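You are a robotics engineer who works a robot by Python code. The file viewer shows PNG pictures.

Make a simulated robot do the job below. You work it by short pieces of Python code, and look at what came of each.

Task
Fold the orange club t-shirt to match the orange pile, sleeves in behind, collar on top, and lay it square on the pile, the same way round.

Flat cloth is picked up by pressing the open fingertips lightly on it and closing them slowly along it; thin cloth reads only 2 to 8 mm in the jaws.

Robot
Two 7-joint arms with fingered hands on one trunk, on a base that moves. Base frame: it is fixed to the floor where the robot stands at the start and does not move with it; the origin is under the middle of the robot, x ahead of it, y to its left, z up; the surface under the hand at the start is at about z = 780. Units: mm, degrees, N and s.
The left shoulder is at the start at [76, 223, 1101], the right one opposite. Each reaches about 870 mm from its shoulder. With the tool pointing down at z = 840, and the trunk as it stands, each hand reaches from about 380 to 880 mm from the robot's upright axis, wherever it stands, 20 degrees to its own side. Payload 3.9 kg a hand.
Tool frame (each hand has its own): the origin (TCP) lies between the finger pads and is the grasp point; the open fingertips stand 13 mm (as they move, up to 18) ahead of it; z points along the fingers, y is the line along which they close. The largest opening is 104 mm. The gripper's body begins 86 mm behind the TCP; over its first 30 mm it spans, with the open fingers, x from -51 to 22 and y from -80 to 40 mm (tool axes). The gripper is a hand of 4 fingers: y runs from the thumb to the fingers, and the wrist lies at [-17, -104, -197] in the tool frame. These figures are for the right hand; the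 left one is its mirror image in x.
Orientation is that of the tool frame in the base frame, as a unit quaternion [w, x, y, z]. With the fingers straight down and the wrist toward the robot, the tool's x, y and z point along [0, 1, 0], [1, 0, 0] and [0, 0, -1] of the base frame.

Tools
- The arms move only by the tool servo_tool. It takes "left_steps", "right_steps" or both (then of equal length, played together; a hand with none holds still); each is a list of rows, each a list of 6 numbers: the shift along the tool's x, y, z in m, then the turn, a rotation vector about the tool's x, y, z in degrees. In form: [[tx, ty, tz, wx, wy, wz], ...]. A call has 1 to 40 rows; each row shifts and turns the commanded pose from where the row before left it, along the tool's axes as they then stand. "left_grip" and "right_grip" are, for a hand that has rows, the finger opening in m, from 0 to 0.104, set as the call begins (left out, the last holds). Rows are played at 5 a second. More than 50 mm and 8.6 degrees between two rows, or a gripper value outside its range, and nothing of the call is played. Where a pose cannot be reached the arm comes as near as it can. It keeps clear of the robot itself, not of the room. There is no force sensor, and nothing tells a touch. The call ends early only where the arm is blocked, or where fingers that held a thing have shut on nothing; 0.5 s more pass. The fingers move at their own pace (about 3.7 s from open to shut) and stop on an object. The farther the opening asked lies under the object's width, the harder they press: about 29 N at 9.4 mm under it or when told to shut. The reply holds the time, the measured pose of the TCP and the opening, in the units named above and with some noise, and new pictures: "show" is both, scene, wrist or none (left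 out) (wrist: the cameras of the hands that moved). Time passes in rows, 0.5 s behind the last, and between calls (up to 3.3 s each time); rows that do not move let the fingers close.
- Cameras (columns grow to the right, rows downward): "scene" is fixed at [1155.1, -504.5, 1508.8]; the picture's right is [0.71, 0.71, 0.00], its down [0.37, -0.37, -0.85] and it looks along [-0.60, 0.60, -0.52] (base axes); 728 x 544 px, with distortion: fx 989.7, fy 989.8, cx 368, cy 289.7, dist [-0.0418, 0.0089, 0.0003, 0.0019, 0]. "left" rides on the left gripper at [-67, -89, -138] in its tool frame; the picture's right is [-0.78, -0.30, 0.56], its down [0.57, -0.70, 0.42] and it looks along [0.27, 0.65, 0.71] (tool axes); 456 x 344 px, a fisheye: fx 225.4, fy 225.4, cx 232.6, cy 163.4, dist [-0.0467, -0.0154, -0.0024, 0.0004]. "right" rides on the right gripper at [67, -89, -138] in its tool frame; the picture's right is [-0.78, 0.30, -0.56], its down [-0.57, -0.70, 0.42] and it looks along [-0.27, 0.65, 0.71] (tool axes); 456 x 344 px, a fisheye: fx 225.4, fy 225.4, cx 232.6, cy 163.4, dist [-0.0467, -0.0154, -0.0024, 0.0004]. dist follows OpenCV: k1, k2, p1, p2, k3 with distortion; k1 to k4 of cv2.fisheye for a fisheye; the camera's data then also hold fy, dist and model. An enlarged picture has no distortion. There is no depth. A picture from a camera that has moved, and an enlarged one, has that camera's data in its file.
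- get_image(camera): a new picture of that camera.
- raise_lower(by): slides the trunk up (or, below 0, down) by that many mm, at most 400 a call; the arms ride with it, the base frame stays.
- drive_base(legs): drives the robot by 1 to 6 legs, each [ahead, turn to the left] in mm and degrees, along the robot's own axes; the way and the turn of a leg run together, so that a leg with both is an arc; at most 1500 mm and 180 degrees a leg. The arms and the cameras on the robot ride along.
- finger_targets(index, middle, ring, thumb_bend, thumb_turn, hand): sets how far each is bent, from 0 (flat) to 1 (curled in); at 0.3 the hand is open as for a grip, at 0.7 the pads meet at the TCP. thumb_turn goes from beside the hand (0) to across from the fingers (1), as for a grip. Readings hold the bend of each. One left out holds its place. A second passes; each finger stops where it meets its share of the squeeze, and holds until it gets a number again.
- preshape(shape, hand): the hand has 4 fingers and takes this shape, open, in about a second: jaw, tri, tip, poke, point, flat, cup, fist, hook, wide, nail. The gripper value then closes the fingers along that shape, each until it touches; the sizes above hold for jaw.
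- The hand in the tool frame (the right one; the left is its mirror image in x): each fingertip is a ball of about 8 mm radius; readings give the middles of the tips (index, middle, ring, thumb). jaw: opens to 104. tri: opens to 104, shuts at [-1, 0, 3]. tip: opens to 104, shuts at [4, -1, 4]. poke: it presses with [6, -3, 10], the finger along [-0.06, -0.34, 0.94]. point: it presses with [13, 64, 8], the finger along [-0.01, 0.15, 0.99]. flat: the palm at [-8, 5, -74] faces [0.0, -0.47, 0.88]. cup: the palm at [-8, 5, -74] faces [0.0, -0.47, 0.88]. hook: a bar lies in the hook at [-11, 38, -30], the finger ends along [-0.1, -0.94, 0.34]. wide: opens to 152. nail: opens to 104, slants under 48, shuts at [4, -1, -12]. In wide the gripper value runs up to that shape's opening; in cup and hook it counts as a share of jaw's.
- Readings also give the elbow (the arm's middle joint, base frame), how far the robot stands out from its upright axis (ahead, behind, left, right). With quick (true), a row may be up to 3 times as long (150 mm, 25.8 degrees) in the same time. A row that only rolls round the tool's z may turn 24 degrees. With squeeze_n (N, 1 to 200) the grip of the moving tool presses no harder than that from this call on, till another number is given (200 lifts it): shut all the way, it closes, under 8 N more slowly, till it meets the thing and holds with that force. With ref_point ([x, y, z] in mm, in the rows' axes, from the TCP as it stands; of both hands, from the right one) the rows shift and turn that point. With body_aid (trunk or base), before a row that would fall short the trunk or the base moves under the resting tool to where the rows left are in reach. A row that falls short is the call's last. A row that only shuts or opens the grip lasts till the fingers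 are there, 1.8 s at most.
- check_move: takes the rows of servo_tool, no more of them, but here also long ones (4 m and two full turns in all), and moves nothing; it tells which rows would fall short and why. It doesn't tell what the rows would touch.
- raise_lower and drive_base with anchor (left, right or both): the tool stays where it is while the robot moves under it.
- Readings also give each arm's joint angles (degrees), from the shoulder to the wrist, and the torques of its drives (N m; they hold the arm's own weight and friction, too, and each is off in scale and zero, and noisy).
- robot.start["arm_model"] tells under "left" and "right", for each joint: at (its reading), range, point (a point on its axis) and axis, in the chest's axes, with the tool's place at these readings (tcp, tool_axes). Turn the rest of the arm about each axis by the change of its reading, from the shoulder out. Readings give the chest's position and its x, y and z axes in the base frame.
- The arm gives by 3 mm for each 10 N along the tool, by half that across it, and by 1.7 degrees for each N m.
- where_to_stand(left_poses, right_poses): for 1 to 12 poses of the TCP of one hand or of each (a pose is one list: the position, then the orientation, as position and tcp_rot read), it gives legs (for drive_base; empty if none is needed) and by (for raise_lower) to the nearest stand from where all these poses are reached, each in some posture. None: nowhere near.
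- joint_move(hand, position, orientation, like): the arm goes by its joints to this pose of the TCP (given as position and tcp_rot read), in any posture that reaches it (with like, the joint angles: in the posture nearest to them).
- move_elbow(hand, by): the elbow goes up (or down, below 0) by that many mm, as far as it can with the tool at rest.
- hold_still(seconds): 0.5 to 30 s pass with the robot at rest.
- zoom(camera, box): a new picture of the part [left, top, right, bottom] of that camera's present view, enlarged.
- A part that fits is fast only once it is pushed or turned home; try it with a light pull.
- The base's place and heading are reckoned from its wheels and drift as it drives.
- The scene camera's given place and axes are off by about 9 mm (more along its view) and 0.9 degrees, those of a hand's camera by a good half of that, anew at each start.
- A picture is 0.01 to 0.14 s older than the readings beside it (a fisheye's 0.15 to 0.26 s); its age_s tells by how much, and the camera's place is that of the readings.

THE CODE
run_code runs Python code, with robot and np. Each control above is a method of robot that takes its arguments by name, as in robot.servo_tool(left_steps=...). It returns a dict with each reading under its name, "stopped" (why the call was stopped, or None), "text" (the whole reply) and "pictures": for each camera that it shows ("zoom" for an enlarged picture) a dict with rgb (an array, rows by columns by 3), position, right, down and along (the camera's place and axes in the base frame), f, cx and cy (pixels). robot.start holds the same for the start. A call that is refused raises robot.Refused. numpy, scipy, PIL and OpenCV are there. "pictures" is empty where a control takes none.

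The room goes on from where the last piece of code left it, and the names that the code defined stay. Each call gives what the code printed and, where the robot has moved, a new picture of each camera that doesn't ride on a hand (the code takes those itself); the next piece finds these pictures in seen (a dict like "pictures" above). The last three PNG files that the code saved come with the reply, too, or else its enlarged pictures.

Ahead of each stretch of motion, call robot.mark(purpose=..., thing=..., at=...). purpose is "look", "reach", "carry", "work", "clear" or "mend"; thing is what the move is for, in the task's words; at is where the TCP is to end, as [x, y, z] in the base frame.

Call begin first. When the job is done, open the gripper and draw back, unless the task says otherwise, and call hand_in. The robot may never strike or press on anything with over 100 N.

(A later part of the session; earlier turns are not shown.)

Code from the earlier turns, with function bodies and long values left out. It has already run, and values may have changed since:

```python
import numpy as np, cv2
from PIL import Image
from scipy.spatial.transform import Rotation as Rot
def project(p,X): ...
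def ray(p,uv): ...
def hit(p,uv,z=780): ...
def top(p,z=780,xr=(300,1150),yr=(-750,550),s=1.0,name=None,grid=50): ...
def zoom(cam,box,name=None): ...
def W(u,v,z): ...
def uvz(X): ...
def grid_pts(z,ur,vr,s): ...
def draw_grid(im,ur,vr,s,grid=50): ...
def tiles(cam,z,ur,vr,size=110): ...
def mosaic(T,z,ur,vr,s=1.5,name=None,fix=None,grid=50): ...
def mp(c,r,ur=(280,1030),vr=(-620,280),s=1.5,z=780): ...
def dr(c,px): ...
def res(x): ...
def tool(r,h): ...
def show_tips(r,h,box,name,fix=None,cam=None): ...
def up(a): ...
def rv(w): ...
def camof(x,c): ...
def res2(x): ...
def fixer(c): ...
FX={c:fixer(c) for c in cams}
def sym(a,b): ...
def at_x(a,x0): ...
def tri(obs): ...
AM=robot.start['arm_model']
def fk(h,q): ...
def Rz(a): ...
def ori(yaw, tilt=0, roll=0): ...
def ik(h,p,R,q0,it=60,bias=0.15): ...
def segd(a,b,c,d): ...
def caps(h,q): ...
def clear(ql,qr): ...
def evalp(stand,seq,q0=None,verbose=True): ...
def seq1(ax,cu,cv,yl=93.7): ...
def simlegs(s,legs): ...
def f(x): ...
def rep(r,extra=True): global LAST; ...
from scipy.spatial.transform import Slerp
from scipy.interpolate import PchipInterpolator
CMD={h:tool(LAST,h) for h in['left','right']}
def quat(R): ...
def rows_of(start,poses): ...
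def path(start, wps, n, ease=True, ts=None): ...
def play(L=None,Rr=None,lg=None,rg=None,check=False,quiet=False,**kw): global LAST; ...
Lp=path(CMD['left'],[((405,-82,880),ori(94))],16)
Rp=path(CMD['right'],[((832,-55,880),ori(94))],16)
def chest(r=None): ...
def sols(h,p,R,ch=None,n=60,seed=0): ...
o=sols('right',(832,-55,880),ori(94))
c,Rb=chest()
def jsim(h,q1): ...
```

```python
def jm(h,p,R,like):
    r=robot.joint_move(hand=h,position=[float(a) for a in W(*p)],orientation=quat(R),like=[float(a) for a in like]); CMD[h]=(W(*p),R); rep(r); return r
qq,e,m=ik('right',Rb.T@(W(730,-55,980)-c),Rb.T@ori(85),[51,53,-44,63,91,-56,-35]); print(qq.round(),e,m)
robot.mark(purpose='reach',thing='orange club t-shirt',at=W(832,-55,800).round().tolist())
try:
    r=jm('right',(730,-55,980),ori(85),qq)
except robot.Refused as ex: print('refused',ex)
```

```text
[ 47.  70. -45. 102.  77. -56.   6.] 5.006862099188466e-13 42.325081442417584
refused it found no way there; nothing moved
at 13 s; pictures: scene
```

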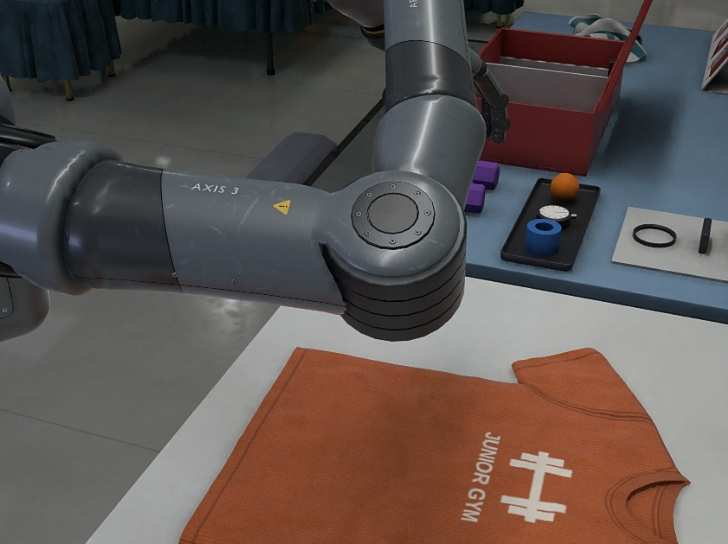

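```python
from scipy.optimize import minimize
qa=np.array(LAST['right_joint angles']); qe=ik('right',Rb.T@(W(832,-55,885)-c),Rb.T@ori(94),[51,53,-44,63,91,-56,-35])[0]; ql=np.array(LAST['left_joint angles'])
def leg(q1,q2,n=9):
    T=np.array([uvz(c+Rb@fk('right',q1+(q2-q1)*s)[0]) for s in np.linspace(0,1,n)]); a,b=T[0],T[-1]
    t=np.clip((T-a)@(b-a)/((b-a)@(b-a)),0,1); dev=np.linalg.norm(T-a-t[:,None]*(b-a),axis=1).max()
    return T,dev,min(a[2],b[2])-T[:,2].min()
def cost(qm):
    J=0
    for q1,q2 in((qa,qm),(qm,qe)):
        T,dev,sink=leg(q1,q2); J+=np.linalg.norm(np.diff(T,axis=0),axis=1).sum()+10*max(0,dev-130)+10*max(0,sink-20)+10*max(0,T[:,0].max()-860)+10*max(0,880-T[:,2].min())+1.0*np.abs(q2-q1).max()+0.5*np.abs(q2-q1)[:4].sum()
    rg=np.array(AM['right']['range']); J+=20*np.maximum(0,15-np.minimum(qm-rg[:,0],rg[:,1]-qm)).sum()
    return J
best=None
for init in([45,60,-45,100,-15,0,-80],[40,60,-60,110,60,-20,-40],[50,70,-60,110,-90,20,-100]):
    o=minimize(cost,np.array(init,float),method='Powell',options=dict(maxfev=900,xtol=0.5,ftol=1e-3)); print(o.fun,o.x.round())
    if best is None or o.fun<best.fun: best=o
qm=best.x
for q1,q2 in((qa,qm),(qm,qe)):
    T,dev,sink=leg(q1,q2); print(T.round().tolist(),dev,sink,[round(clear(ql,q1+(q2-q1)*s)) for s in np.linspace(0,1,5)])
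```

```text
1269.815573222491 [ 38.  45. -62. 109. -53. -22. -13.]
1152.5928890581363 [ 25.  70. -55. 106.  11.   5.  90.]
1206.8261833989372 [ 33.  65. -68. 113. -10.  19.  23.]
[[561.0, -52.0, 1126.0], [495.0, -41.0, 1100.0], [449.0, -30.0, 1103.0], [438.0, -15.0, 1115.0], [458.0, 1.0, 1115.0], [495.0, 10.0, 1091.0], [535.0, 8.0, 1047.0], [572.0, -7.0, 990.0], [607.0, -32.0, 923.0]] 129.9229525673342 0.0 [240, 249, 263, 275, 282]
[[607.0, -32.0, 923.0], [681.0, -17.0, 919.0], [747.0, -14.0, 914.0], [800.0, -20.0, 906.0], [836.0, -32.0, 898.0], [856.0, -44.0, 889.0], [860.0, -53.0, 883.0], [851.0, -57.0, 881.0], [832.0, -55.0, 885.0]] 35.189370618799174 4.233262292976292 [282, 292, 289, 282, 275]
at 13 s; pictures: none, as the robot has not moved
```

```python
qm=np.array([30,72,-58,108,5,8,70.]); qe=ik('right',Rb.T@(W(832,-55,895)-c),Rb.T@ori(94),qe)[0]
HB=np.array([[x,y,z] for x in(-51,25) for y in(-80,75) for z in(-129,12)]+[[87,-109,-138],[87,-69,-118]])
for q1,q2 in((qa,qm),(qm,qe)):
    T,dev,sink=leg(q1,q2); print(T.round().tolist(),round(dev),round(sink))
    B=np.concatenate([uvz(c+(fk('right',q1+(q2-q1)*s)[0]+HB@fk('right',q1+(q2-q1)*s)[1].T)@Rb.T) for s in np.linspace(0,1,12)]); print('zmin',B[:,2].min(),'umax',B[:,0].max())
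    assert B[:,2].min()>835 and B[:,0].max()<960
t,R,_,_=fk('right',qm)
try:
    r=jm('right',uvz(c+Rb@t),Rb@R,qm)
    r=jm('right',(832,-55,895),ori(94),qe)
    robot.mark(purpose='reach',thing='orange club t-shirt',at=W(405,-82,800).round().tolist())
    r=jm('left',(405,-82,885),ori(92),[80,29,-97,122,55,-105,153])
except robot.Refused as ex: print('refused',ex)
```

```text
[[561.0, -52.0, 1126.0], [497.0, -43.0, 1100.0], [449.0, -34.0, 1100.0], [432.0, -21.0, 1111.0], [444.0, -5.0, 1115.0], [478.0, 7.0, 1098.0], [518.0, 9.0, 1059.0], [556.0, -3.0, 1004.0], [588.0, -27.0, 940.0]] 134 0
zmin 875.7251606130018 umax 671.0106396452867
[[588.0, -27.0, 940.0], [670.0, -5.0, 944.0], [742.0, 1.0, 945.0], [801.0, -6.0, 940.0], [843.0, -19.0, 931.0], [865.0, -35.0, 919.0], [869.0, -47.0, 906.0], [856.0, -54.0, 897.0], [832.0, -55.0, 895.0]] 59 0
zmin 875.7251606130018 umax 935.6197184085376
t 17.0 stopped None
left [ 156.2  201.1 1188.5] yaw 52.2 z [0.01, 0.0, -1.0] open 103.6 q [18.0, 77.0, 18.0, 127.0, 76.0, -97.0, 36.0]
right [588.3 -26.7 938.8] yaw 92.0 z [-0.24, 0.54, -0.81] open 103.9 q [30.0, 72.0, -58.0, 109.0, 8.0, 8.0, 68.0]
base [ 135.1 -406. ] 51.900000000000006 chest z 1200.7
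t 19.4 stopped None
left [ 156.1  201.1 1188.6] yaw 52.2 z [0.01, 0.0, -1.0] open 103.6 q [18.0, 77.0, 18.0, 127.0, 77.0, -97.0, 37.0]
right [832.3 -54.4 895.2] yaw 94.0 z [-0.0, 0.0, -1.0] open 103.9 q [49.0, 52.0, -37.0, 64.0, 86.0, -60.0, -34.0]
base [ 135.1 -406. ] 51.900000000000006 chest z 1199.2
t 22.9 stopped None
left [405.6 -82.2 884.6] yaw 91.9 z [0.0, -0.0, -1.0] open 103.6 q [78.0, 30.0, -95.0, 123.0, 53.0, -106.0, 152.0]
right [832.4 -54.7 895.1] yaw 93.9 z [-0.0, 0.0, -1.0] open 103.9 q [49.0, 52.0, -38.0, 64.0, 86.0, -60.0, -34.0]
base [ 135.1 -406. ] 51.900000000000006 chest z 1201.3
at 23 s; pictures: scene
```

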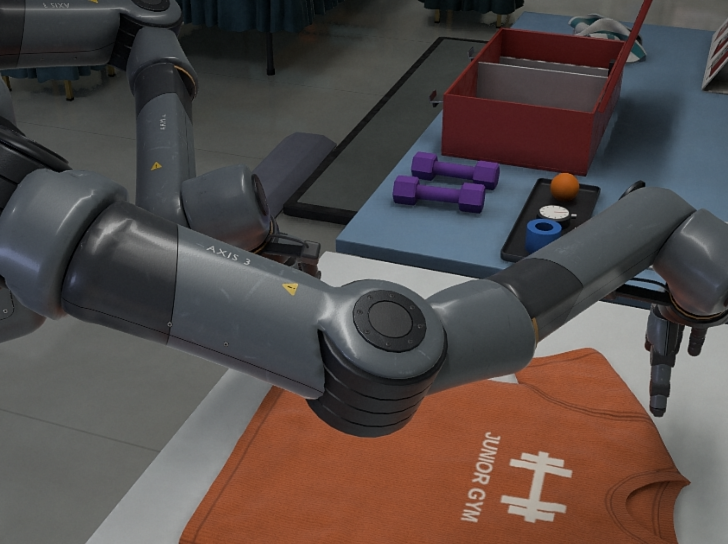

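```python
T4={'left':tiles('left',792,(300,600),(-250,100),size=130),'right':tiles('right',792,(640,950),(-230,140),size=130)}; R4=LAST
mosaic(T4['left'],792,(280,700),(-280,260),2,'m_left.png',FX['left']); mosaic(T4['right'],792,(560,1020),(-280,260),2,'m_right.png',FX['right'])
Image.fromarray(np.hstack([T4['left'][0]['rgb'],T4['right'][0]['rgb']])).resize((1368,516)).save('w.png')
```

```text
at 23 s; pictures: m_left.png, m_right.png, w.png
```

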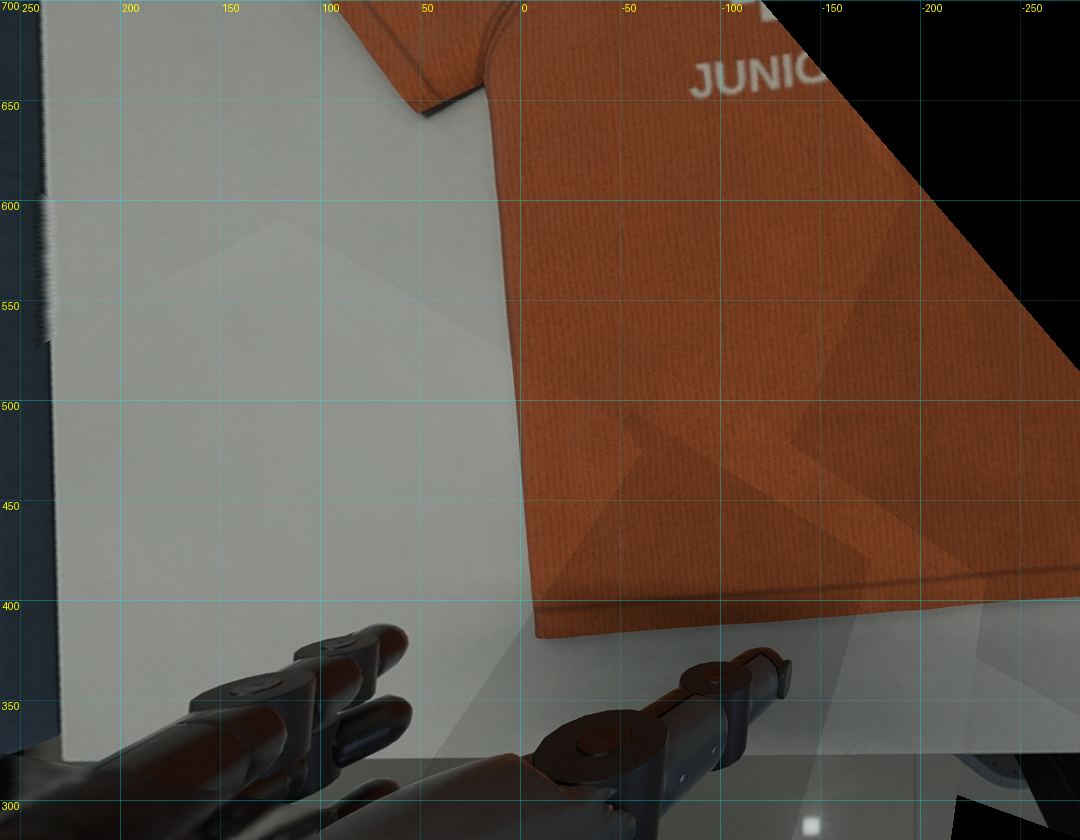

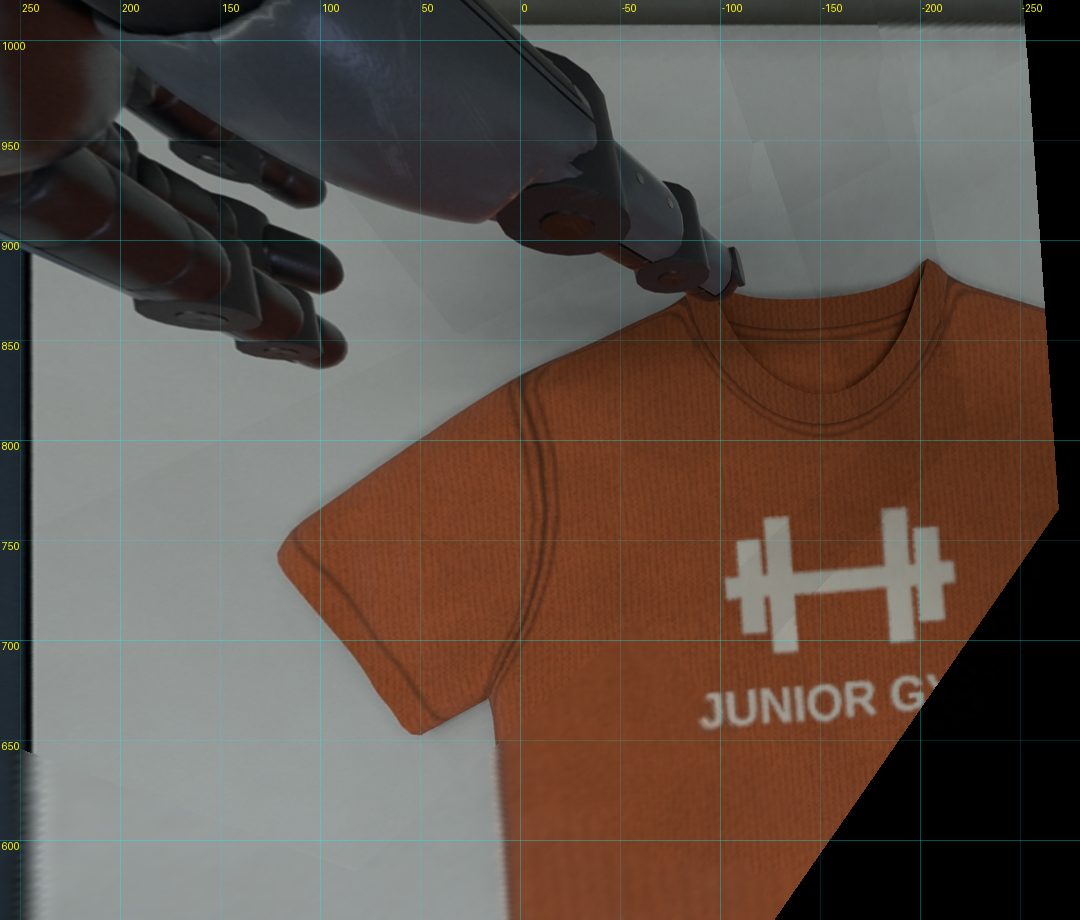

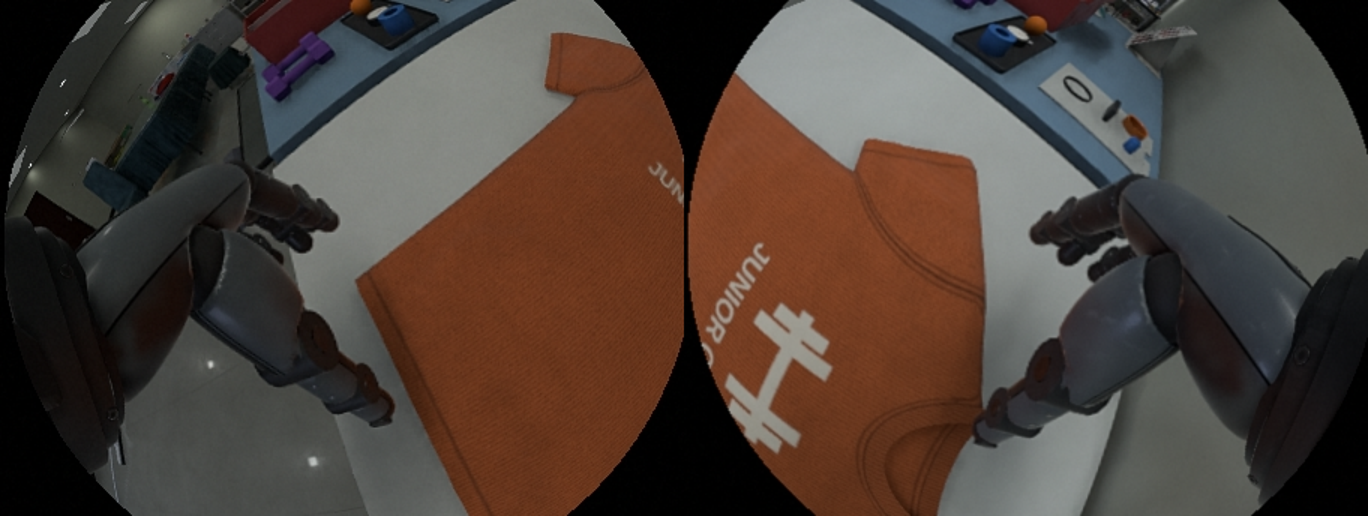

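```python
PL=np.array([411.5,-84.7]); PR=np.array([826,-52.])
Lp=path(CMD['left'],[((*PL,812),ori(93))],9); Rp=path(CMD['right'],[((*PR,812),ori(94.5))],9)
play(Lp,Rp,check=True)
robot.mark(purpose='reach',thing='orange club t-shirt',at=W(*PL,802).round().tolist())
r=play(Lp,Rp,lg=60,rg=60)
def force(r,r0,h):
    q=np.array(r[h+'_joint angles']); J=fk(h,q)[2].copy(); J[:3]/=1000
    dt=np.array(r[h+'_joint torques'])-np.array(r0[h+'_joint torques'])
    Fv=np.linalg.lstsq(J[:3].T,-dt,rcond=None)[0]; return uvz(chest(r)[1]@Fv)
def state(r,r0=None):
    for h in['left','right']:
        p,R=tool(r,h); tips=np.array(r[h+'_fingertips']); w=uvz(tips@R.T+p)
        print(h,'z %.1f cmd %.1f'%(p[2],CMD[h][0][2]),'open',r[h+'_opening'],'tipz',w[:,2],'bend',r[h+'_bend'],'F',force(r,r0,h) if r0 else '')
state(r); print(r['left_fingertips'],r['right_fingertips']); B0=r
```

```text
every row is in reach
left fingertips at the last pose, as now bent (base frame): [[390.0, 158.0, 809.0], [370.0, 148.0, 808.0], [349.0, 137.0, 812.0], [437.0, 48.0, 811.0]]
right fingertips at the last pose, as now bent (base frame): [[728.0, 354.0, 809.0], [747.0, 366.0, 808.0], [768.0, 378.0, 812.0], [798.0, 257.0, 811.0]]
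left err [ 0.6 -0.5 -0.5] deg 0.3
right err [-0.4  0.1 -0.4] deg 0.2
t 25.2 stopped None
left [412.1 -85.2 811.5] yaw 92.9 z [0.0, -0.0, -1.0] open 59.5 q [74.0, 24.0, -102.0, 114.0, 46.0, -101.0, 154.0]
right [825.6 -51.9 811.6] yaw 94.4 z [-0.0, 0.0, -1.0] open 59.8 q [47.0, 44.0, -38.0, 54.0, 86.0, -54.0, -42.0]
base [ 135.1 -406. ] 51.900000000000006 chest z 1199.8
left z 811.5 cmd 812.0 open 59.5 tipz [807.7 808.2 811.  809.2] bend [0.47, 0.47, 0.47, 0.47, 1.0] F 
right z 811.6 cmd 812.0 open 59.8 tipz [808.4 808.  811.6 808.8] bend [0.47, 0.47, 0.47, 0.47, 0.99] F 
[[-10.3, 37.3, 3.8], [11.5, 38.5, 3.2], [33.4, 37.8, 0.3], [-0.2, -38.6, 2.3]] [[10.1, 37.3, 3.3], [-11.4, 37.4, 3.6], [-33.8, 38.3, -0.1], [-0.5, -39.1, 2.8]]
at 25 s; pictures: scene
```

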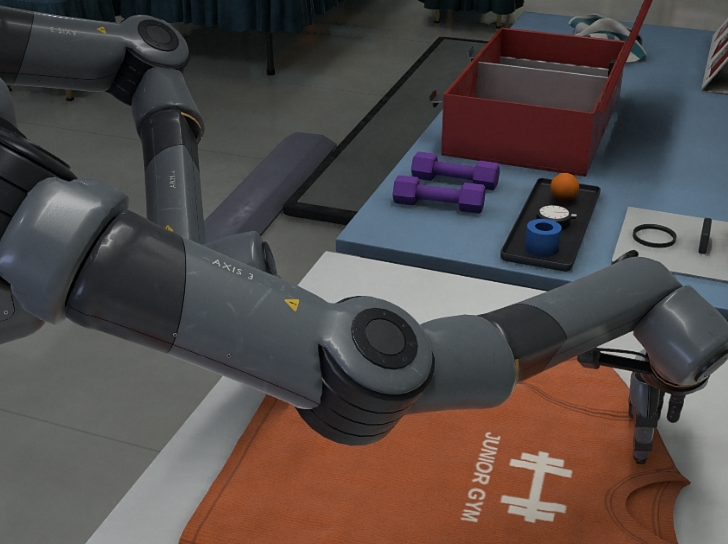

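```python
def moved(h,du=0,dv=0,dz=0): return (CMD[h][0]+W(du,dv,dz),CMD[h][1])
for dz in(-8,-3,-3):
    r=play([moved('left',dz=dz)],[moved('right',dz=dz)],quiet=True); state(r,B0)
def look(h,name,box=None,gain=1.3):
    box=box or ([130,110,300,280] if h=='left' else [165,110,335,280])
    z=zoom(h,box); return np.clip(z['rgb']*gain,0,255).astype(np.uint8)
def both(name='w.png',bl=None,br=None):
    Image.fromarray(np.hstack([look('left','',bl),look('right','',br)])).resize((1600,800),Image.LANCZOS).save(name)
both()
```

```text
left z 803.7 cmd 804.0 open 59.5 tipz [799.9 800.4 803.2 801.4] bend [0.47, 0.47, 0.47, 0.47, 1.0] F [-0.5  0.6  0.5]
right z 803.4 cmd 804.0 open 59.8 tipz [800.1 799.8 803.5 800.6] bend [0.47, 0.47, 0.47, 0.47, 0.99] F [ 0.6 -1.5 -0.1]
left z 801.2 cmd 801.0 open 59.5 tipz [797.4 797.9 800.7 798.9] bend [0.47, 0.47, 0.47, 0.47, 1.0] F [-0.3  0.7  0.7]
right z 800.8 cmd 801.0 open 59.8 tipz [797.6 797.3 800.9 797.9] bend [0.47, 0.47, 0.47, 0.47, 0.99] F [ 0.6 -0.6 -0.5]
left z 797.9 cmd 798.0 open 59.5 tipz [794.1 794.6 797.4 795.7] bend [0.47, 0.47, 0.47, 0.47, 1.0] F [-0.3  0.6  0.2]
right z 798.6 cmd 798.0 open 59.8 tipz [795.4 795.1 798.7 795.7] bend [0.47, 0.47, 0.47, 0.47, 0.99] F [1.1 0.4 0.2]
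at 27 s; pictures: scene, w.png
```

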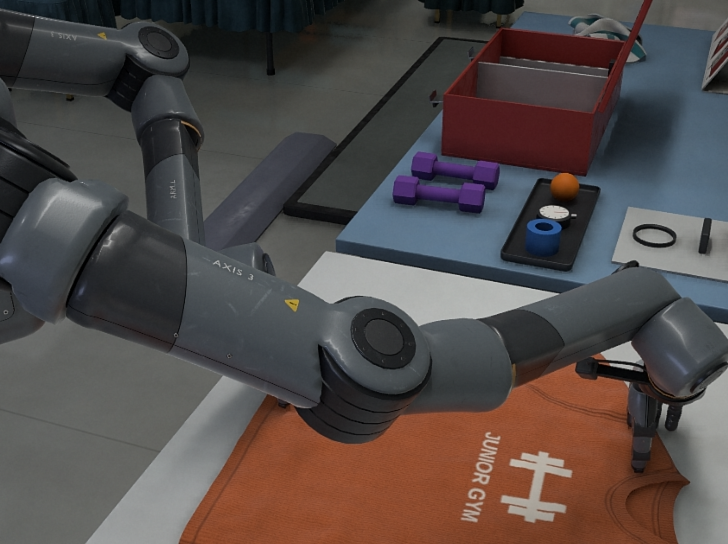

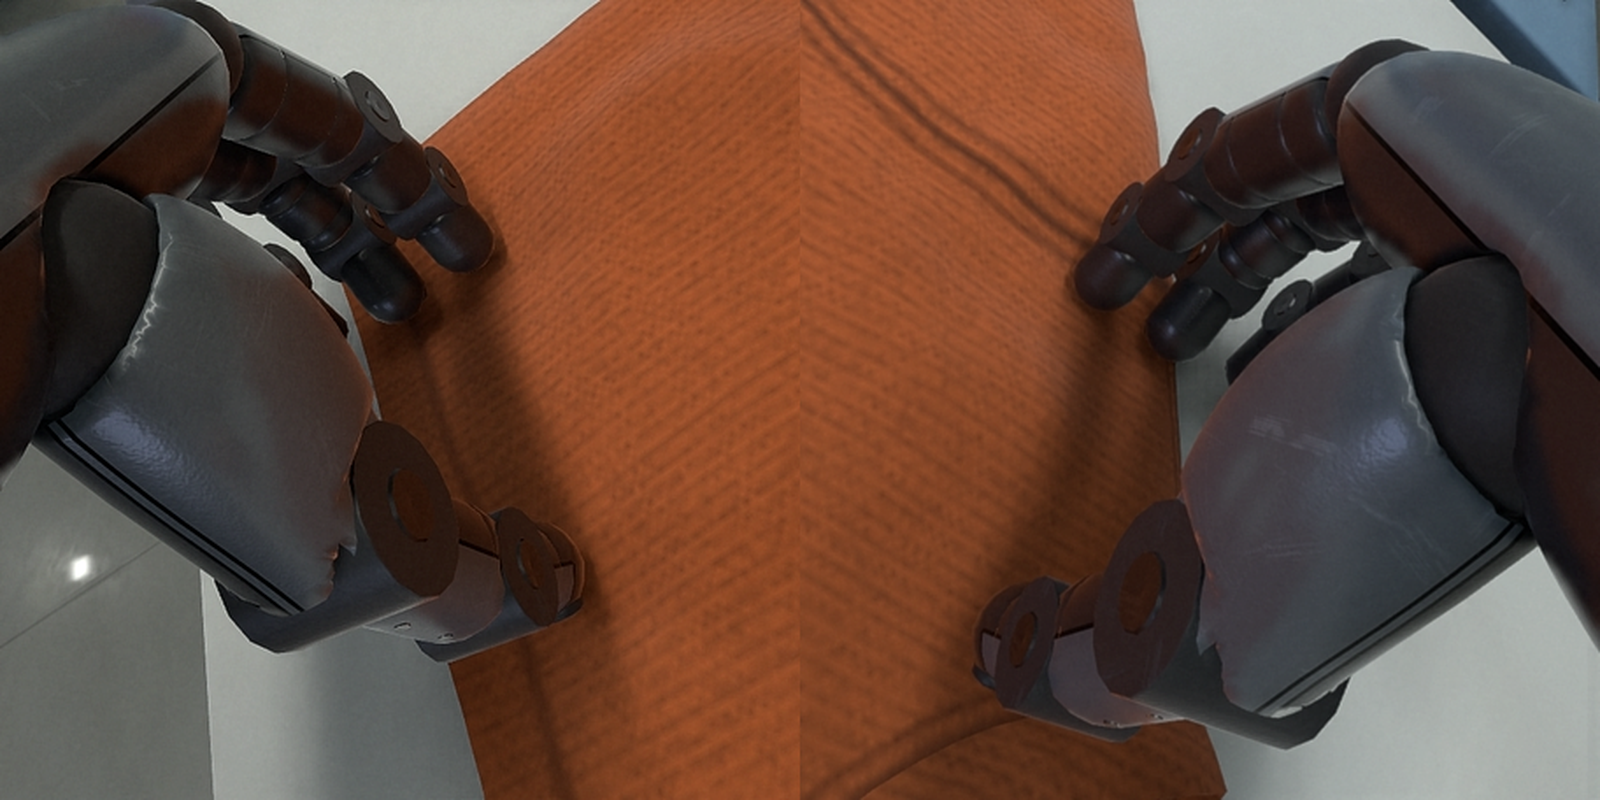

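```python
done={'left':False,'right':False}
for i in range(4):
    a={h:(None if done[h] else [moved(h,dz=-2.5)]) for h in done}
    r=play(a['left'],a['right'],quiet=True); state(r,B0)
    for h in done:
        if force(r,B0,h)[2]>3 or tool(r,h)[0][2]-CMD[h][0][2]>1.6: done[h]=True
    if all(done.values()): break
both()
```

```text
left z 795.8 cmd 795.5 open 59.8 tipz [792.1 792.6 795.4 793.5] bend [0.47, 0.47, 0.47, 0.47, 1.0] F [0.8 0.6 0.5]
right z 797.9 cmd 795.5 open 59.5 tipz [794.9 794.5 798.2 794.8] bend [0.47, 0.47, 0.47, 0.47, 0.99] F [2.5 1.5 1.5]
left z 794.8 cmd 793.0 open 59.8 tipz [791.2 791.6 794.4 792.4] bend [0.47, 0.47, 0.47, 0.47, 0.99] F [-0.5  1.1  4.8]
right z 797.9 cmd 795.5 open 59.8 tipz [794.9 794.5 798.2 794.8] bend [0.47, 0.47, 0.47, 0.47, 0.99] F [ 0.6 -1.4  4.3]
at 28 s; pictures: scene, w.png
```

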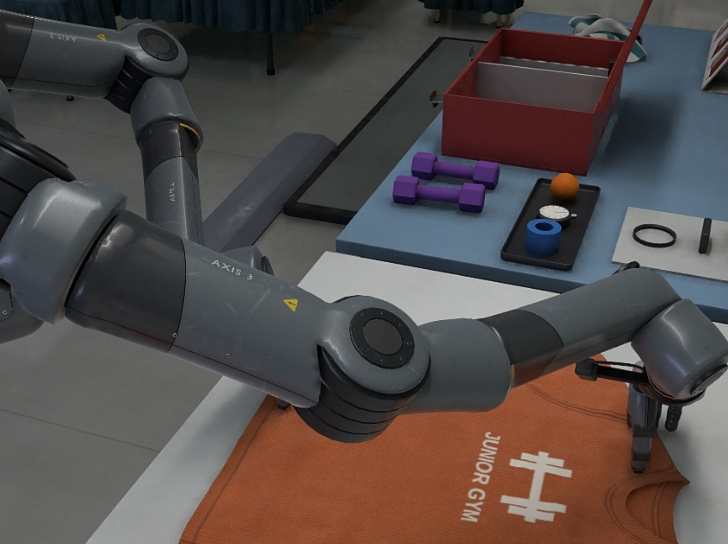

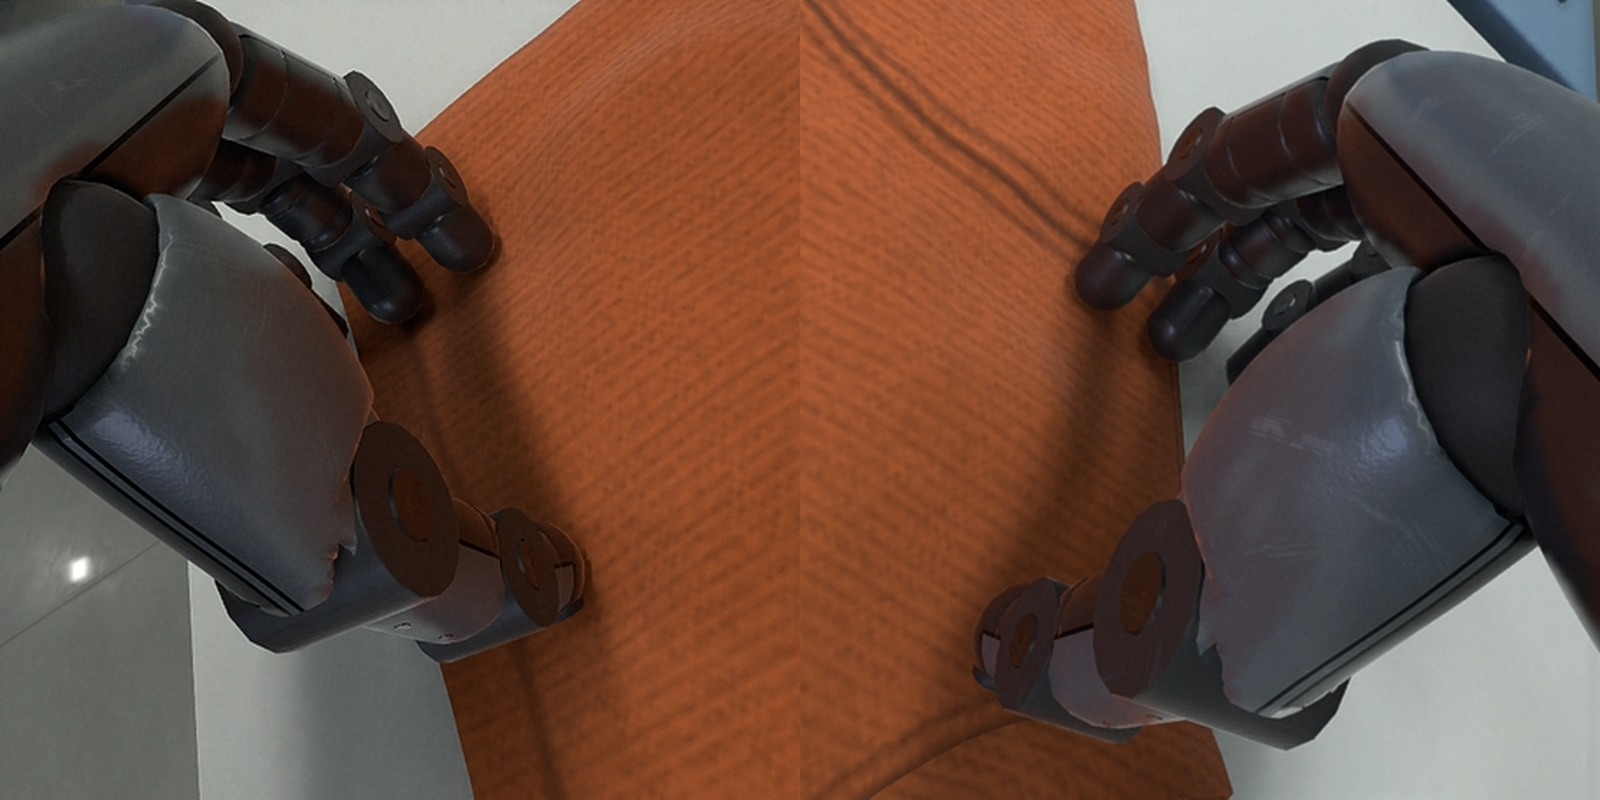

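```python
robot.mark(purpose='work',thing='orange club t-shirt',at=W(*PL,795).round().tolist())
r=play([moved('left',dz=-1)]*12,[moved('right',dz=-0.5)]*12,lg=0,rg=0); state(r,B0); both()
```

```text
left err [ 0.3 -0.6  3.2] deg 0.2
right err [-0.7  0.2  3.9] deg 0.2
t 31.1 stopped None
left [411.8 -85.3 795.2] yaw 92.9 z [0.0, -0.0, -1.0] open 0.0 q [73.0, 23.0, -104.0, 112.0, 45.0, -99.0, 154.0]
right [825.3 -51.8 798.9] yaw 94.3 z [0.0, 0.0, -1.0] open 0.0 q [47.0, 43.0, -38.0, 51.0, 86.0, -54.0, -44.0]
base [ 135.1 -406. ] 51.900000000000006 chest z 1199.7
left z 795.2 cmd 792.0 open 0.0 tipz [791.2 790.2 794.4 791.3] bend [0.7, 0.71, 0.72, 0.7, 1.0] F [-0.5  0.8  9.2]
right z 798.9 cmd 795.0 open 0.0 tipz [794.7 793.9 797.9 794.5] bend [0.69, 0.7, 0.72, 0.7, 1.0] F [0.6 0.2 3.8]
at 31 s; pictures: scene, w.png
```

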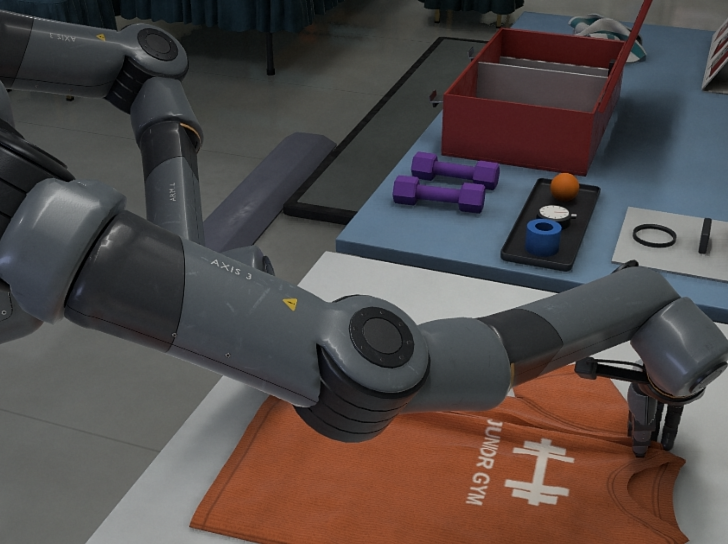

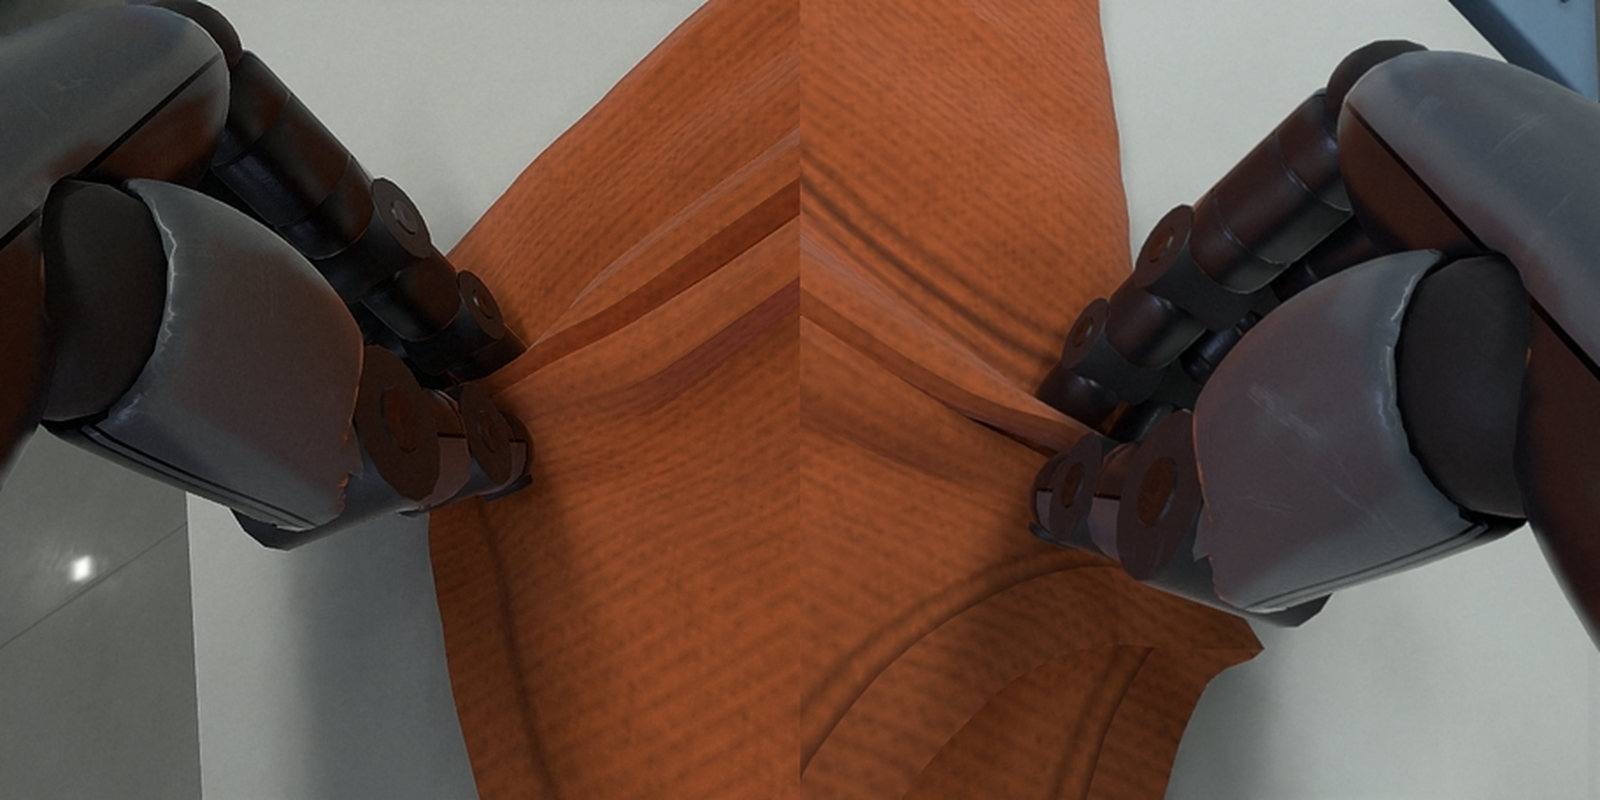

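```python
robot.mark(purpose='work',thing='orange club t-shirt',at=W(420,-90,875).round().tolist())
Lp=path(CMD['left'],[((PL[0]+3,PL[1]-3,875),ori(91))],7); Rp=path(CMD['right'],[((PR[0]+3,PR[1]-6,878),ori(93))],7)
play(Lp,Rp,check=True)
r=play(Lp,Rp)
def wide(name='w2.png'):
    a=zoom('left',[0,0,456,344]); b=zoom('right',[0,0,456,344])
    Image.fromarray(np.clip(np.hstack([a['rgb'],b['rgb']])*1.2,0,255).astype(np.uint8)).resize((1600,int(800*a['rgb'].shape[0]/a['rgb'].shape[1])),Image.LANCZOS).save(name)
both(bl=[170,150,360,340]); wide()
```

```text
every row is in reach
left fingertips at the last pose, as now bent (base frame): [[417.0, 105.0, 871.0], [400.0, 98.0, 870.0], [386.0, 87.0, 874.0], [415.0, 89.0, 871.0]]
right fingertips at the last pose, as now bent (base frame): [[764.0, 307.0, 873.0], [780.0, 314.0, 873.0], [798.0, 319.0, 877.0], [778.0, 295.0, 874.0]]
left err [ 0.6 -0.5  0. ] deg 0.2
right err [ 0.  -0.4  0.6] deg 0.2
t 33.3 stopped None
left [415.1 -88.2 875. ] yaw 90.8 z [0.0, -0.0, -1.0] open 0.0 q [78.0, 28.0, -96.0, 121.0, 52.0, -106.0, 151.0]
right [829.  -58.4 878.6] yaw 92.9 z [-0.0, -0.0, -1.0] open 0.0 q [46.0, 51.0, -36.0, 66.0, 84.0, -59.0, -33.0]
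base [ 135.1 -406. ] 51.900000000000006 chest z 1199.6
at 34 s; pictures: scene, w.png, w2.png
```

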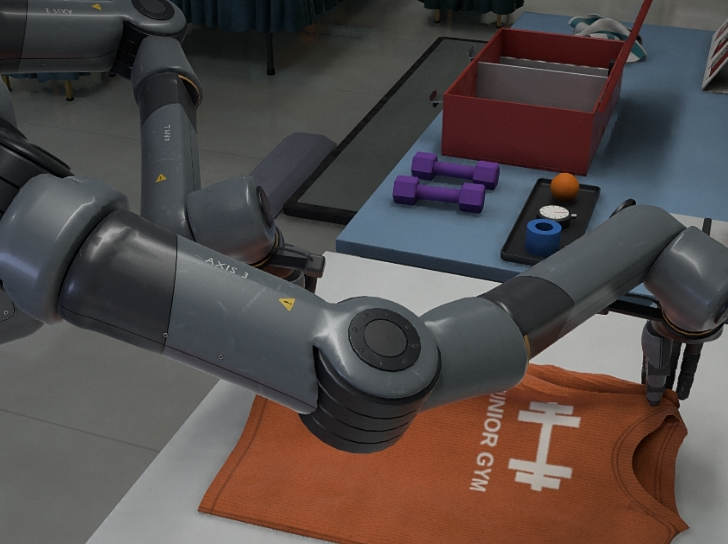

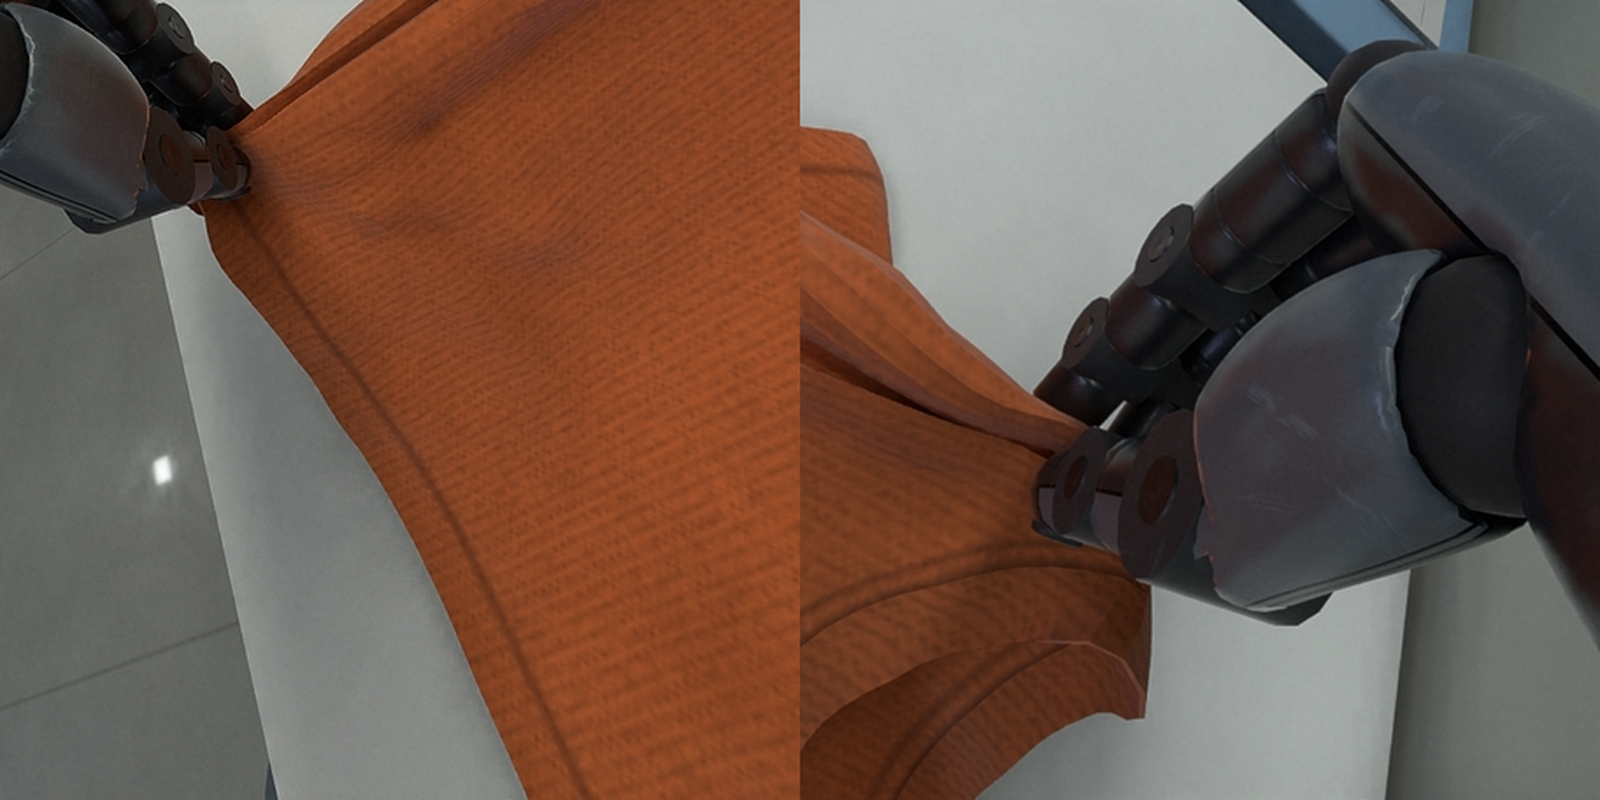

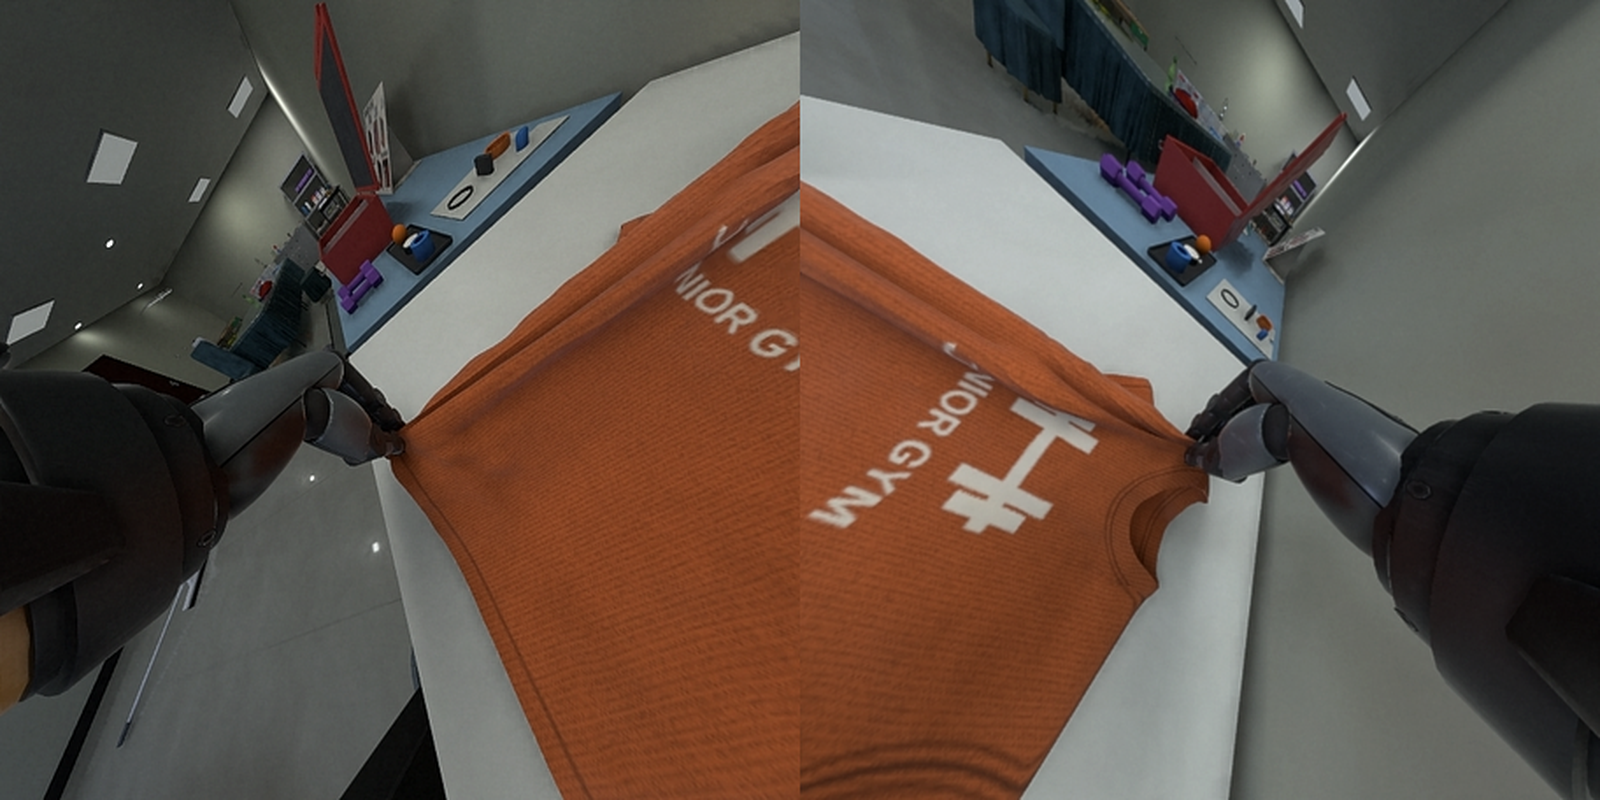

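```python
def pair_state():
    a=uvz(CMD['left'][0]); b=uvz(CMD['right'][0]); d=b-a
    return (a+b)/2,np.degrees(np.arctan2(d[1],d[0])),np.hypot(d[0],d[1]),d[2]
def pair_path(wps,n,ts=None,ease=True):
    # wps: (u,v,z,axis,sep,RL,RR)
    c0,ax0,sep0,dz0=pair_state()
    K=np.array([[*c0,ax0,sep0,dz0]]+[[*w[:5],w[7] if len(w)>7 else dz0] for w in wps])
    if ts is None:
        d=np.linalg.norm(np.diff(K[:,:3],axis=0),axis=1)+np.abs(np.radians(np.diff(K[:,3])))*sep0/2+5; ts=np.r_[0,np.cumsum(d)]/d.sum()
    ts=np.array(ts,float); ts[-1]=1
    s=np.arange(1,n+1)/n
    if ease: s=0.5*s+0.5*(s*s*(3-2*s))
    s=np.clip(s,0,1); k=PchipInterpolator(ts,K)(s); out=[]
    for h,sg,i in(('left',-1,5),('right',1,6)):
        rr=Slerp(ts,Rot.from_matrix([CMD[h][1]]+[w[i] for w in wps]))(s).as_matrix()
        out.append([(W(a[0]+sg*a[4]/2*np.cos(np.radians(a[3])),a[1]+sg*a[4]/2*np.sin(np.radians(a[3])),a[2]+sg*a[5]/2),R) for a,R in zip(k,rr)])
    return out
def rel(x,y,r=None):
    b=(r or LAST)['robot x, y, heading']; a=np.radians(b[2]); return uvz([b[0]+x*np.cos(a)-y*np.sin(a),b[1]+x*np.sin(a)+y*np.cos(a),0])[:2]
print(pair_state(),rel(620,30))
Lp,Rp=pair_path([(600,-70,1040,-6,416,ori(84,5),ori(84,5)),(*rel(630,20),1180,-26,416,ori(64,15),ori(64,15))],18)
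play(Lp,Rp,check=True);
```

```text
(array([621.8, -72.8, 876.5]), np.float64(4.0983869399580195), np.float64(415.5626787862452), np.float64(3.0)) [494.  100.4]
every row is in reach
left fingertips at the last pose, as now bent (base frame): [[214.0, 317.0, 1175.0], [196.0, 318.0, 1175.0], [178.0, 314.0, 1178.0], [205.0, 303.0, 1172.0]]
right fingertips at the last pose, as now bent (base frame): [[616.0, 316.0, 1178.0], [634.0, 316.0, 1177.0], [652.0, 310.0, 1181.0], [622.0, 300.0, 1175.0]]
at 34 s; pictures: scene
```

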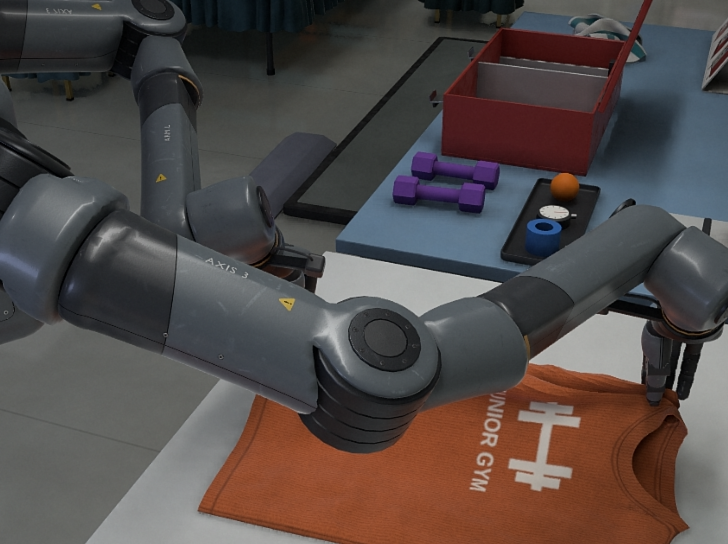

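```python
robot.mark(purpose='work',thing='orange club t-shirt',at=Lp[-1][0].round().tolist())
r=play(Lp,Rp); wide()
```

```text
left err [0.5 0.1 0.1] deg 0.3
right err [-0.2  0.  -0.3] deg 0.2
t 37.7 stopped None
left [ 321.6  193.4 1178.6] yaw 64.2 z [0.11, 0.23, -0.97] open 0.0 q [101.0, 91.0, -88.0, 131.0, 58.0, -70.0, 84.0]
right [ 694.8   10.9 1181.2] yaw 64.2 z [0.11, 0.23, -0.97] open 0.0 q [60.0, 63.0, -36.0, 108.0, 56.0, -72.0, 41.0]
base [ 135.1 -406. ] 51.900000000000006 chest z 1200.5
at 38 s; pictures: scene, w2.png
```

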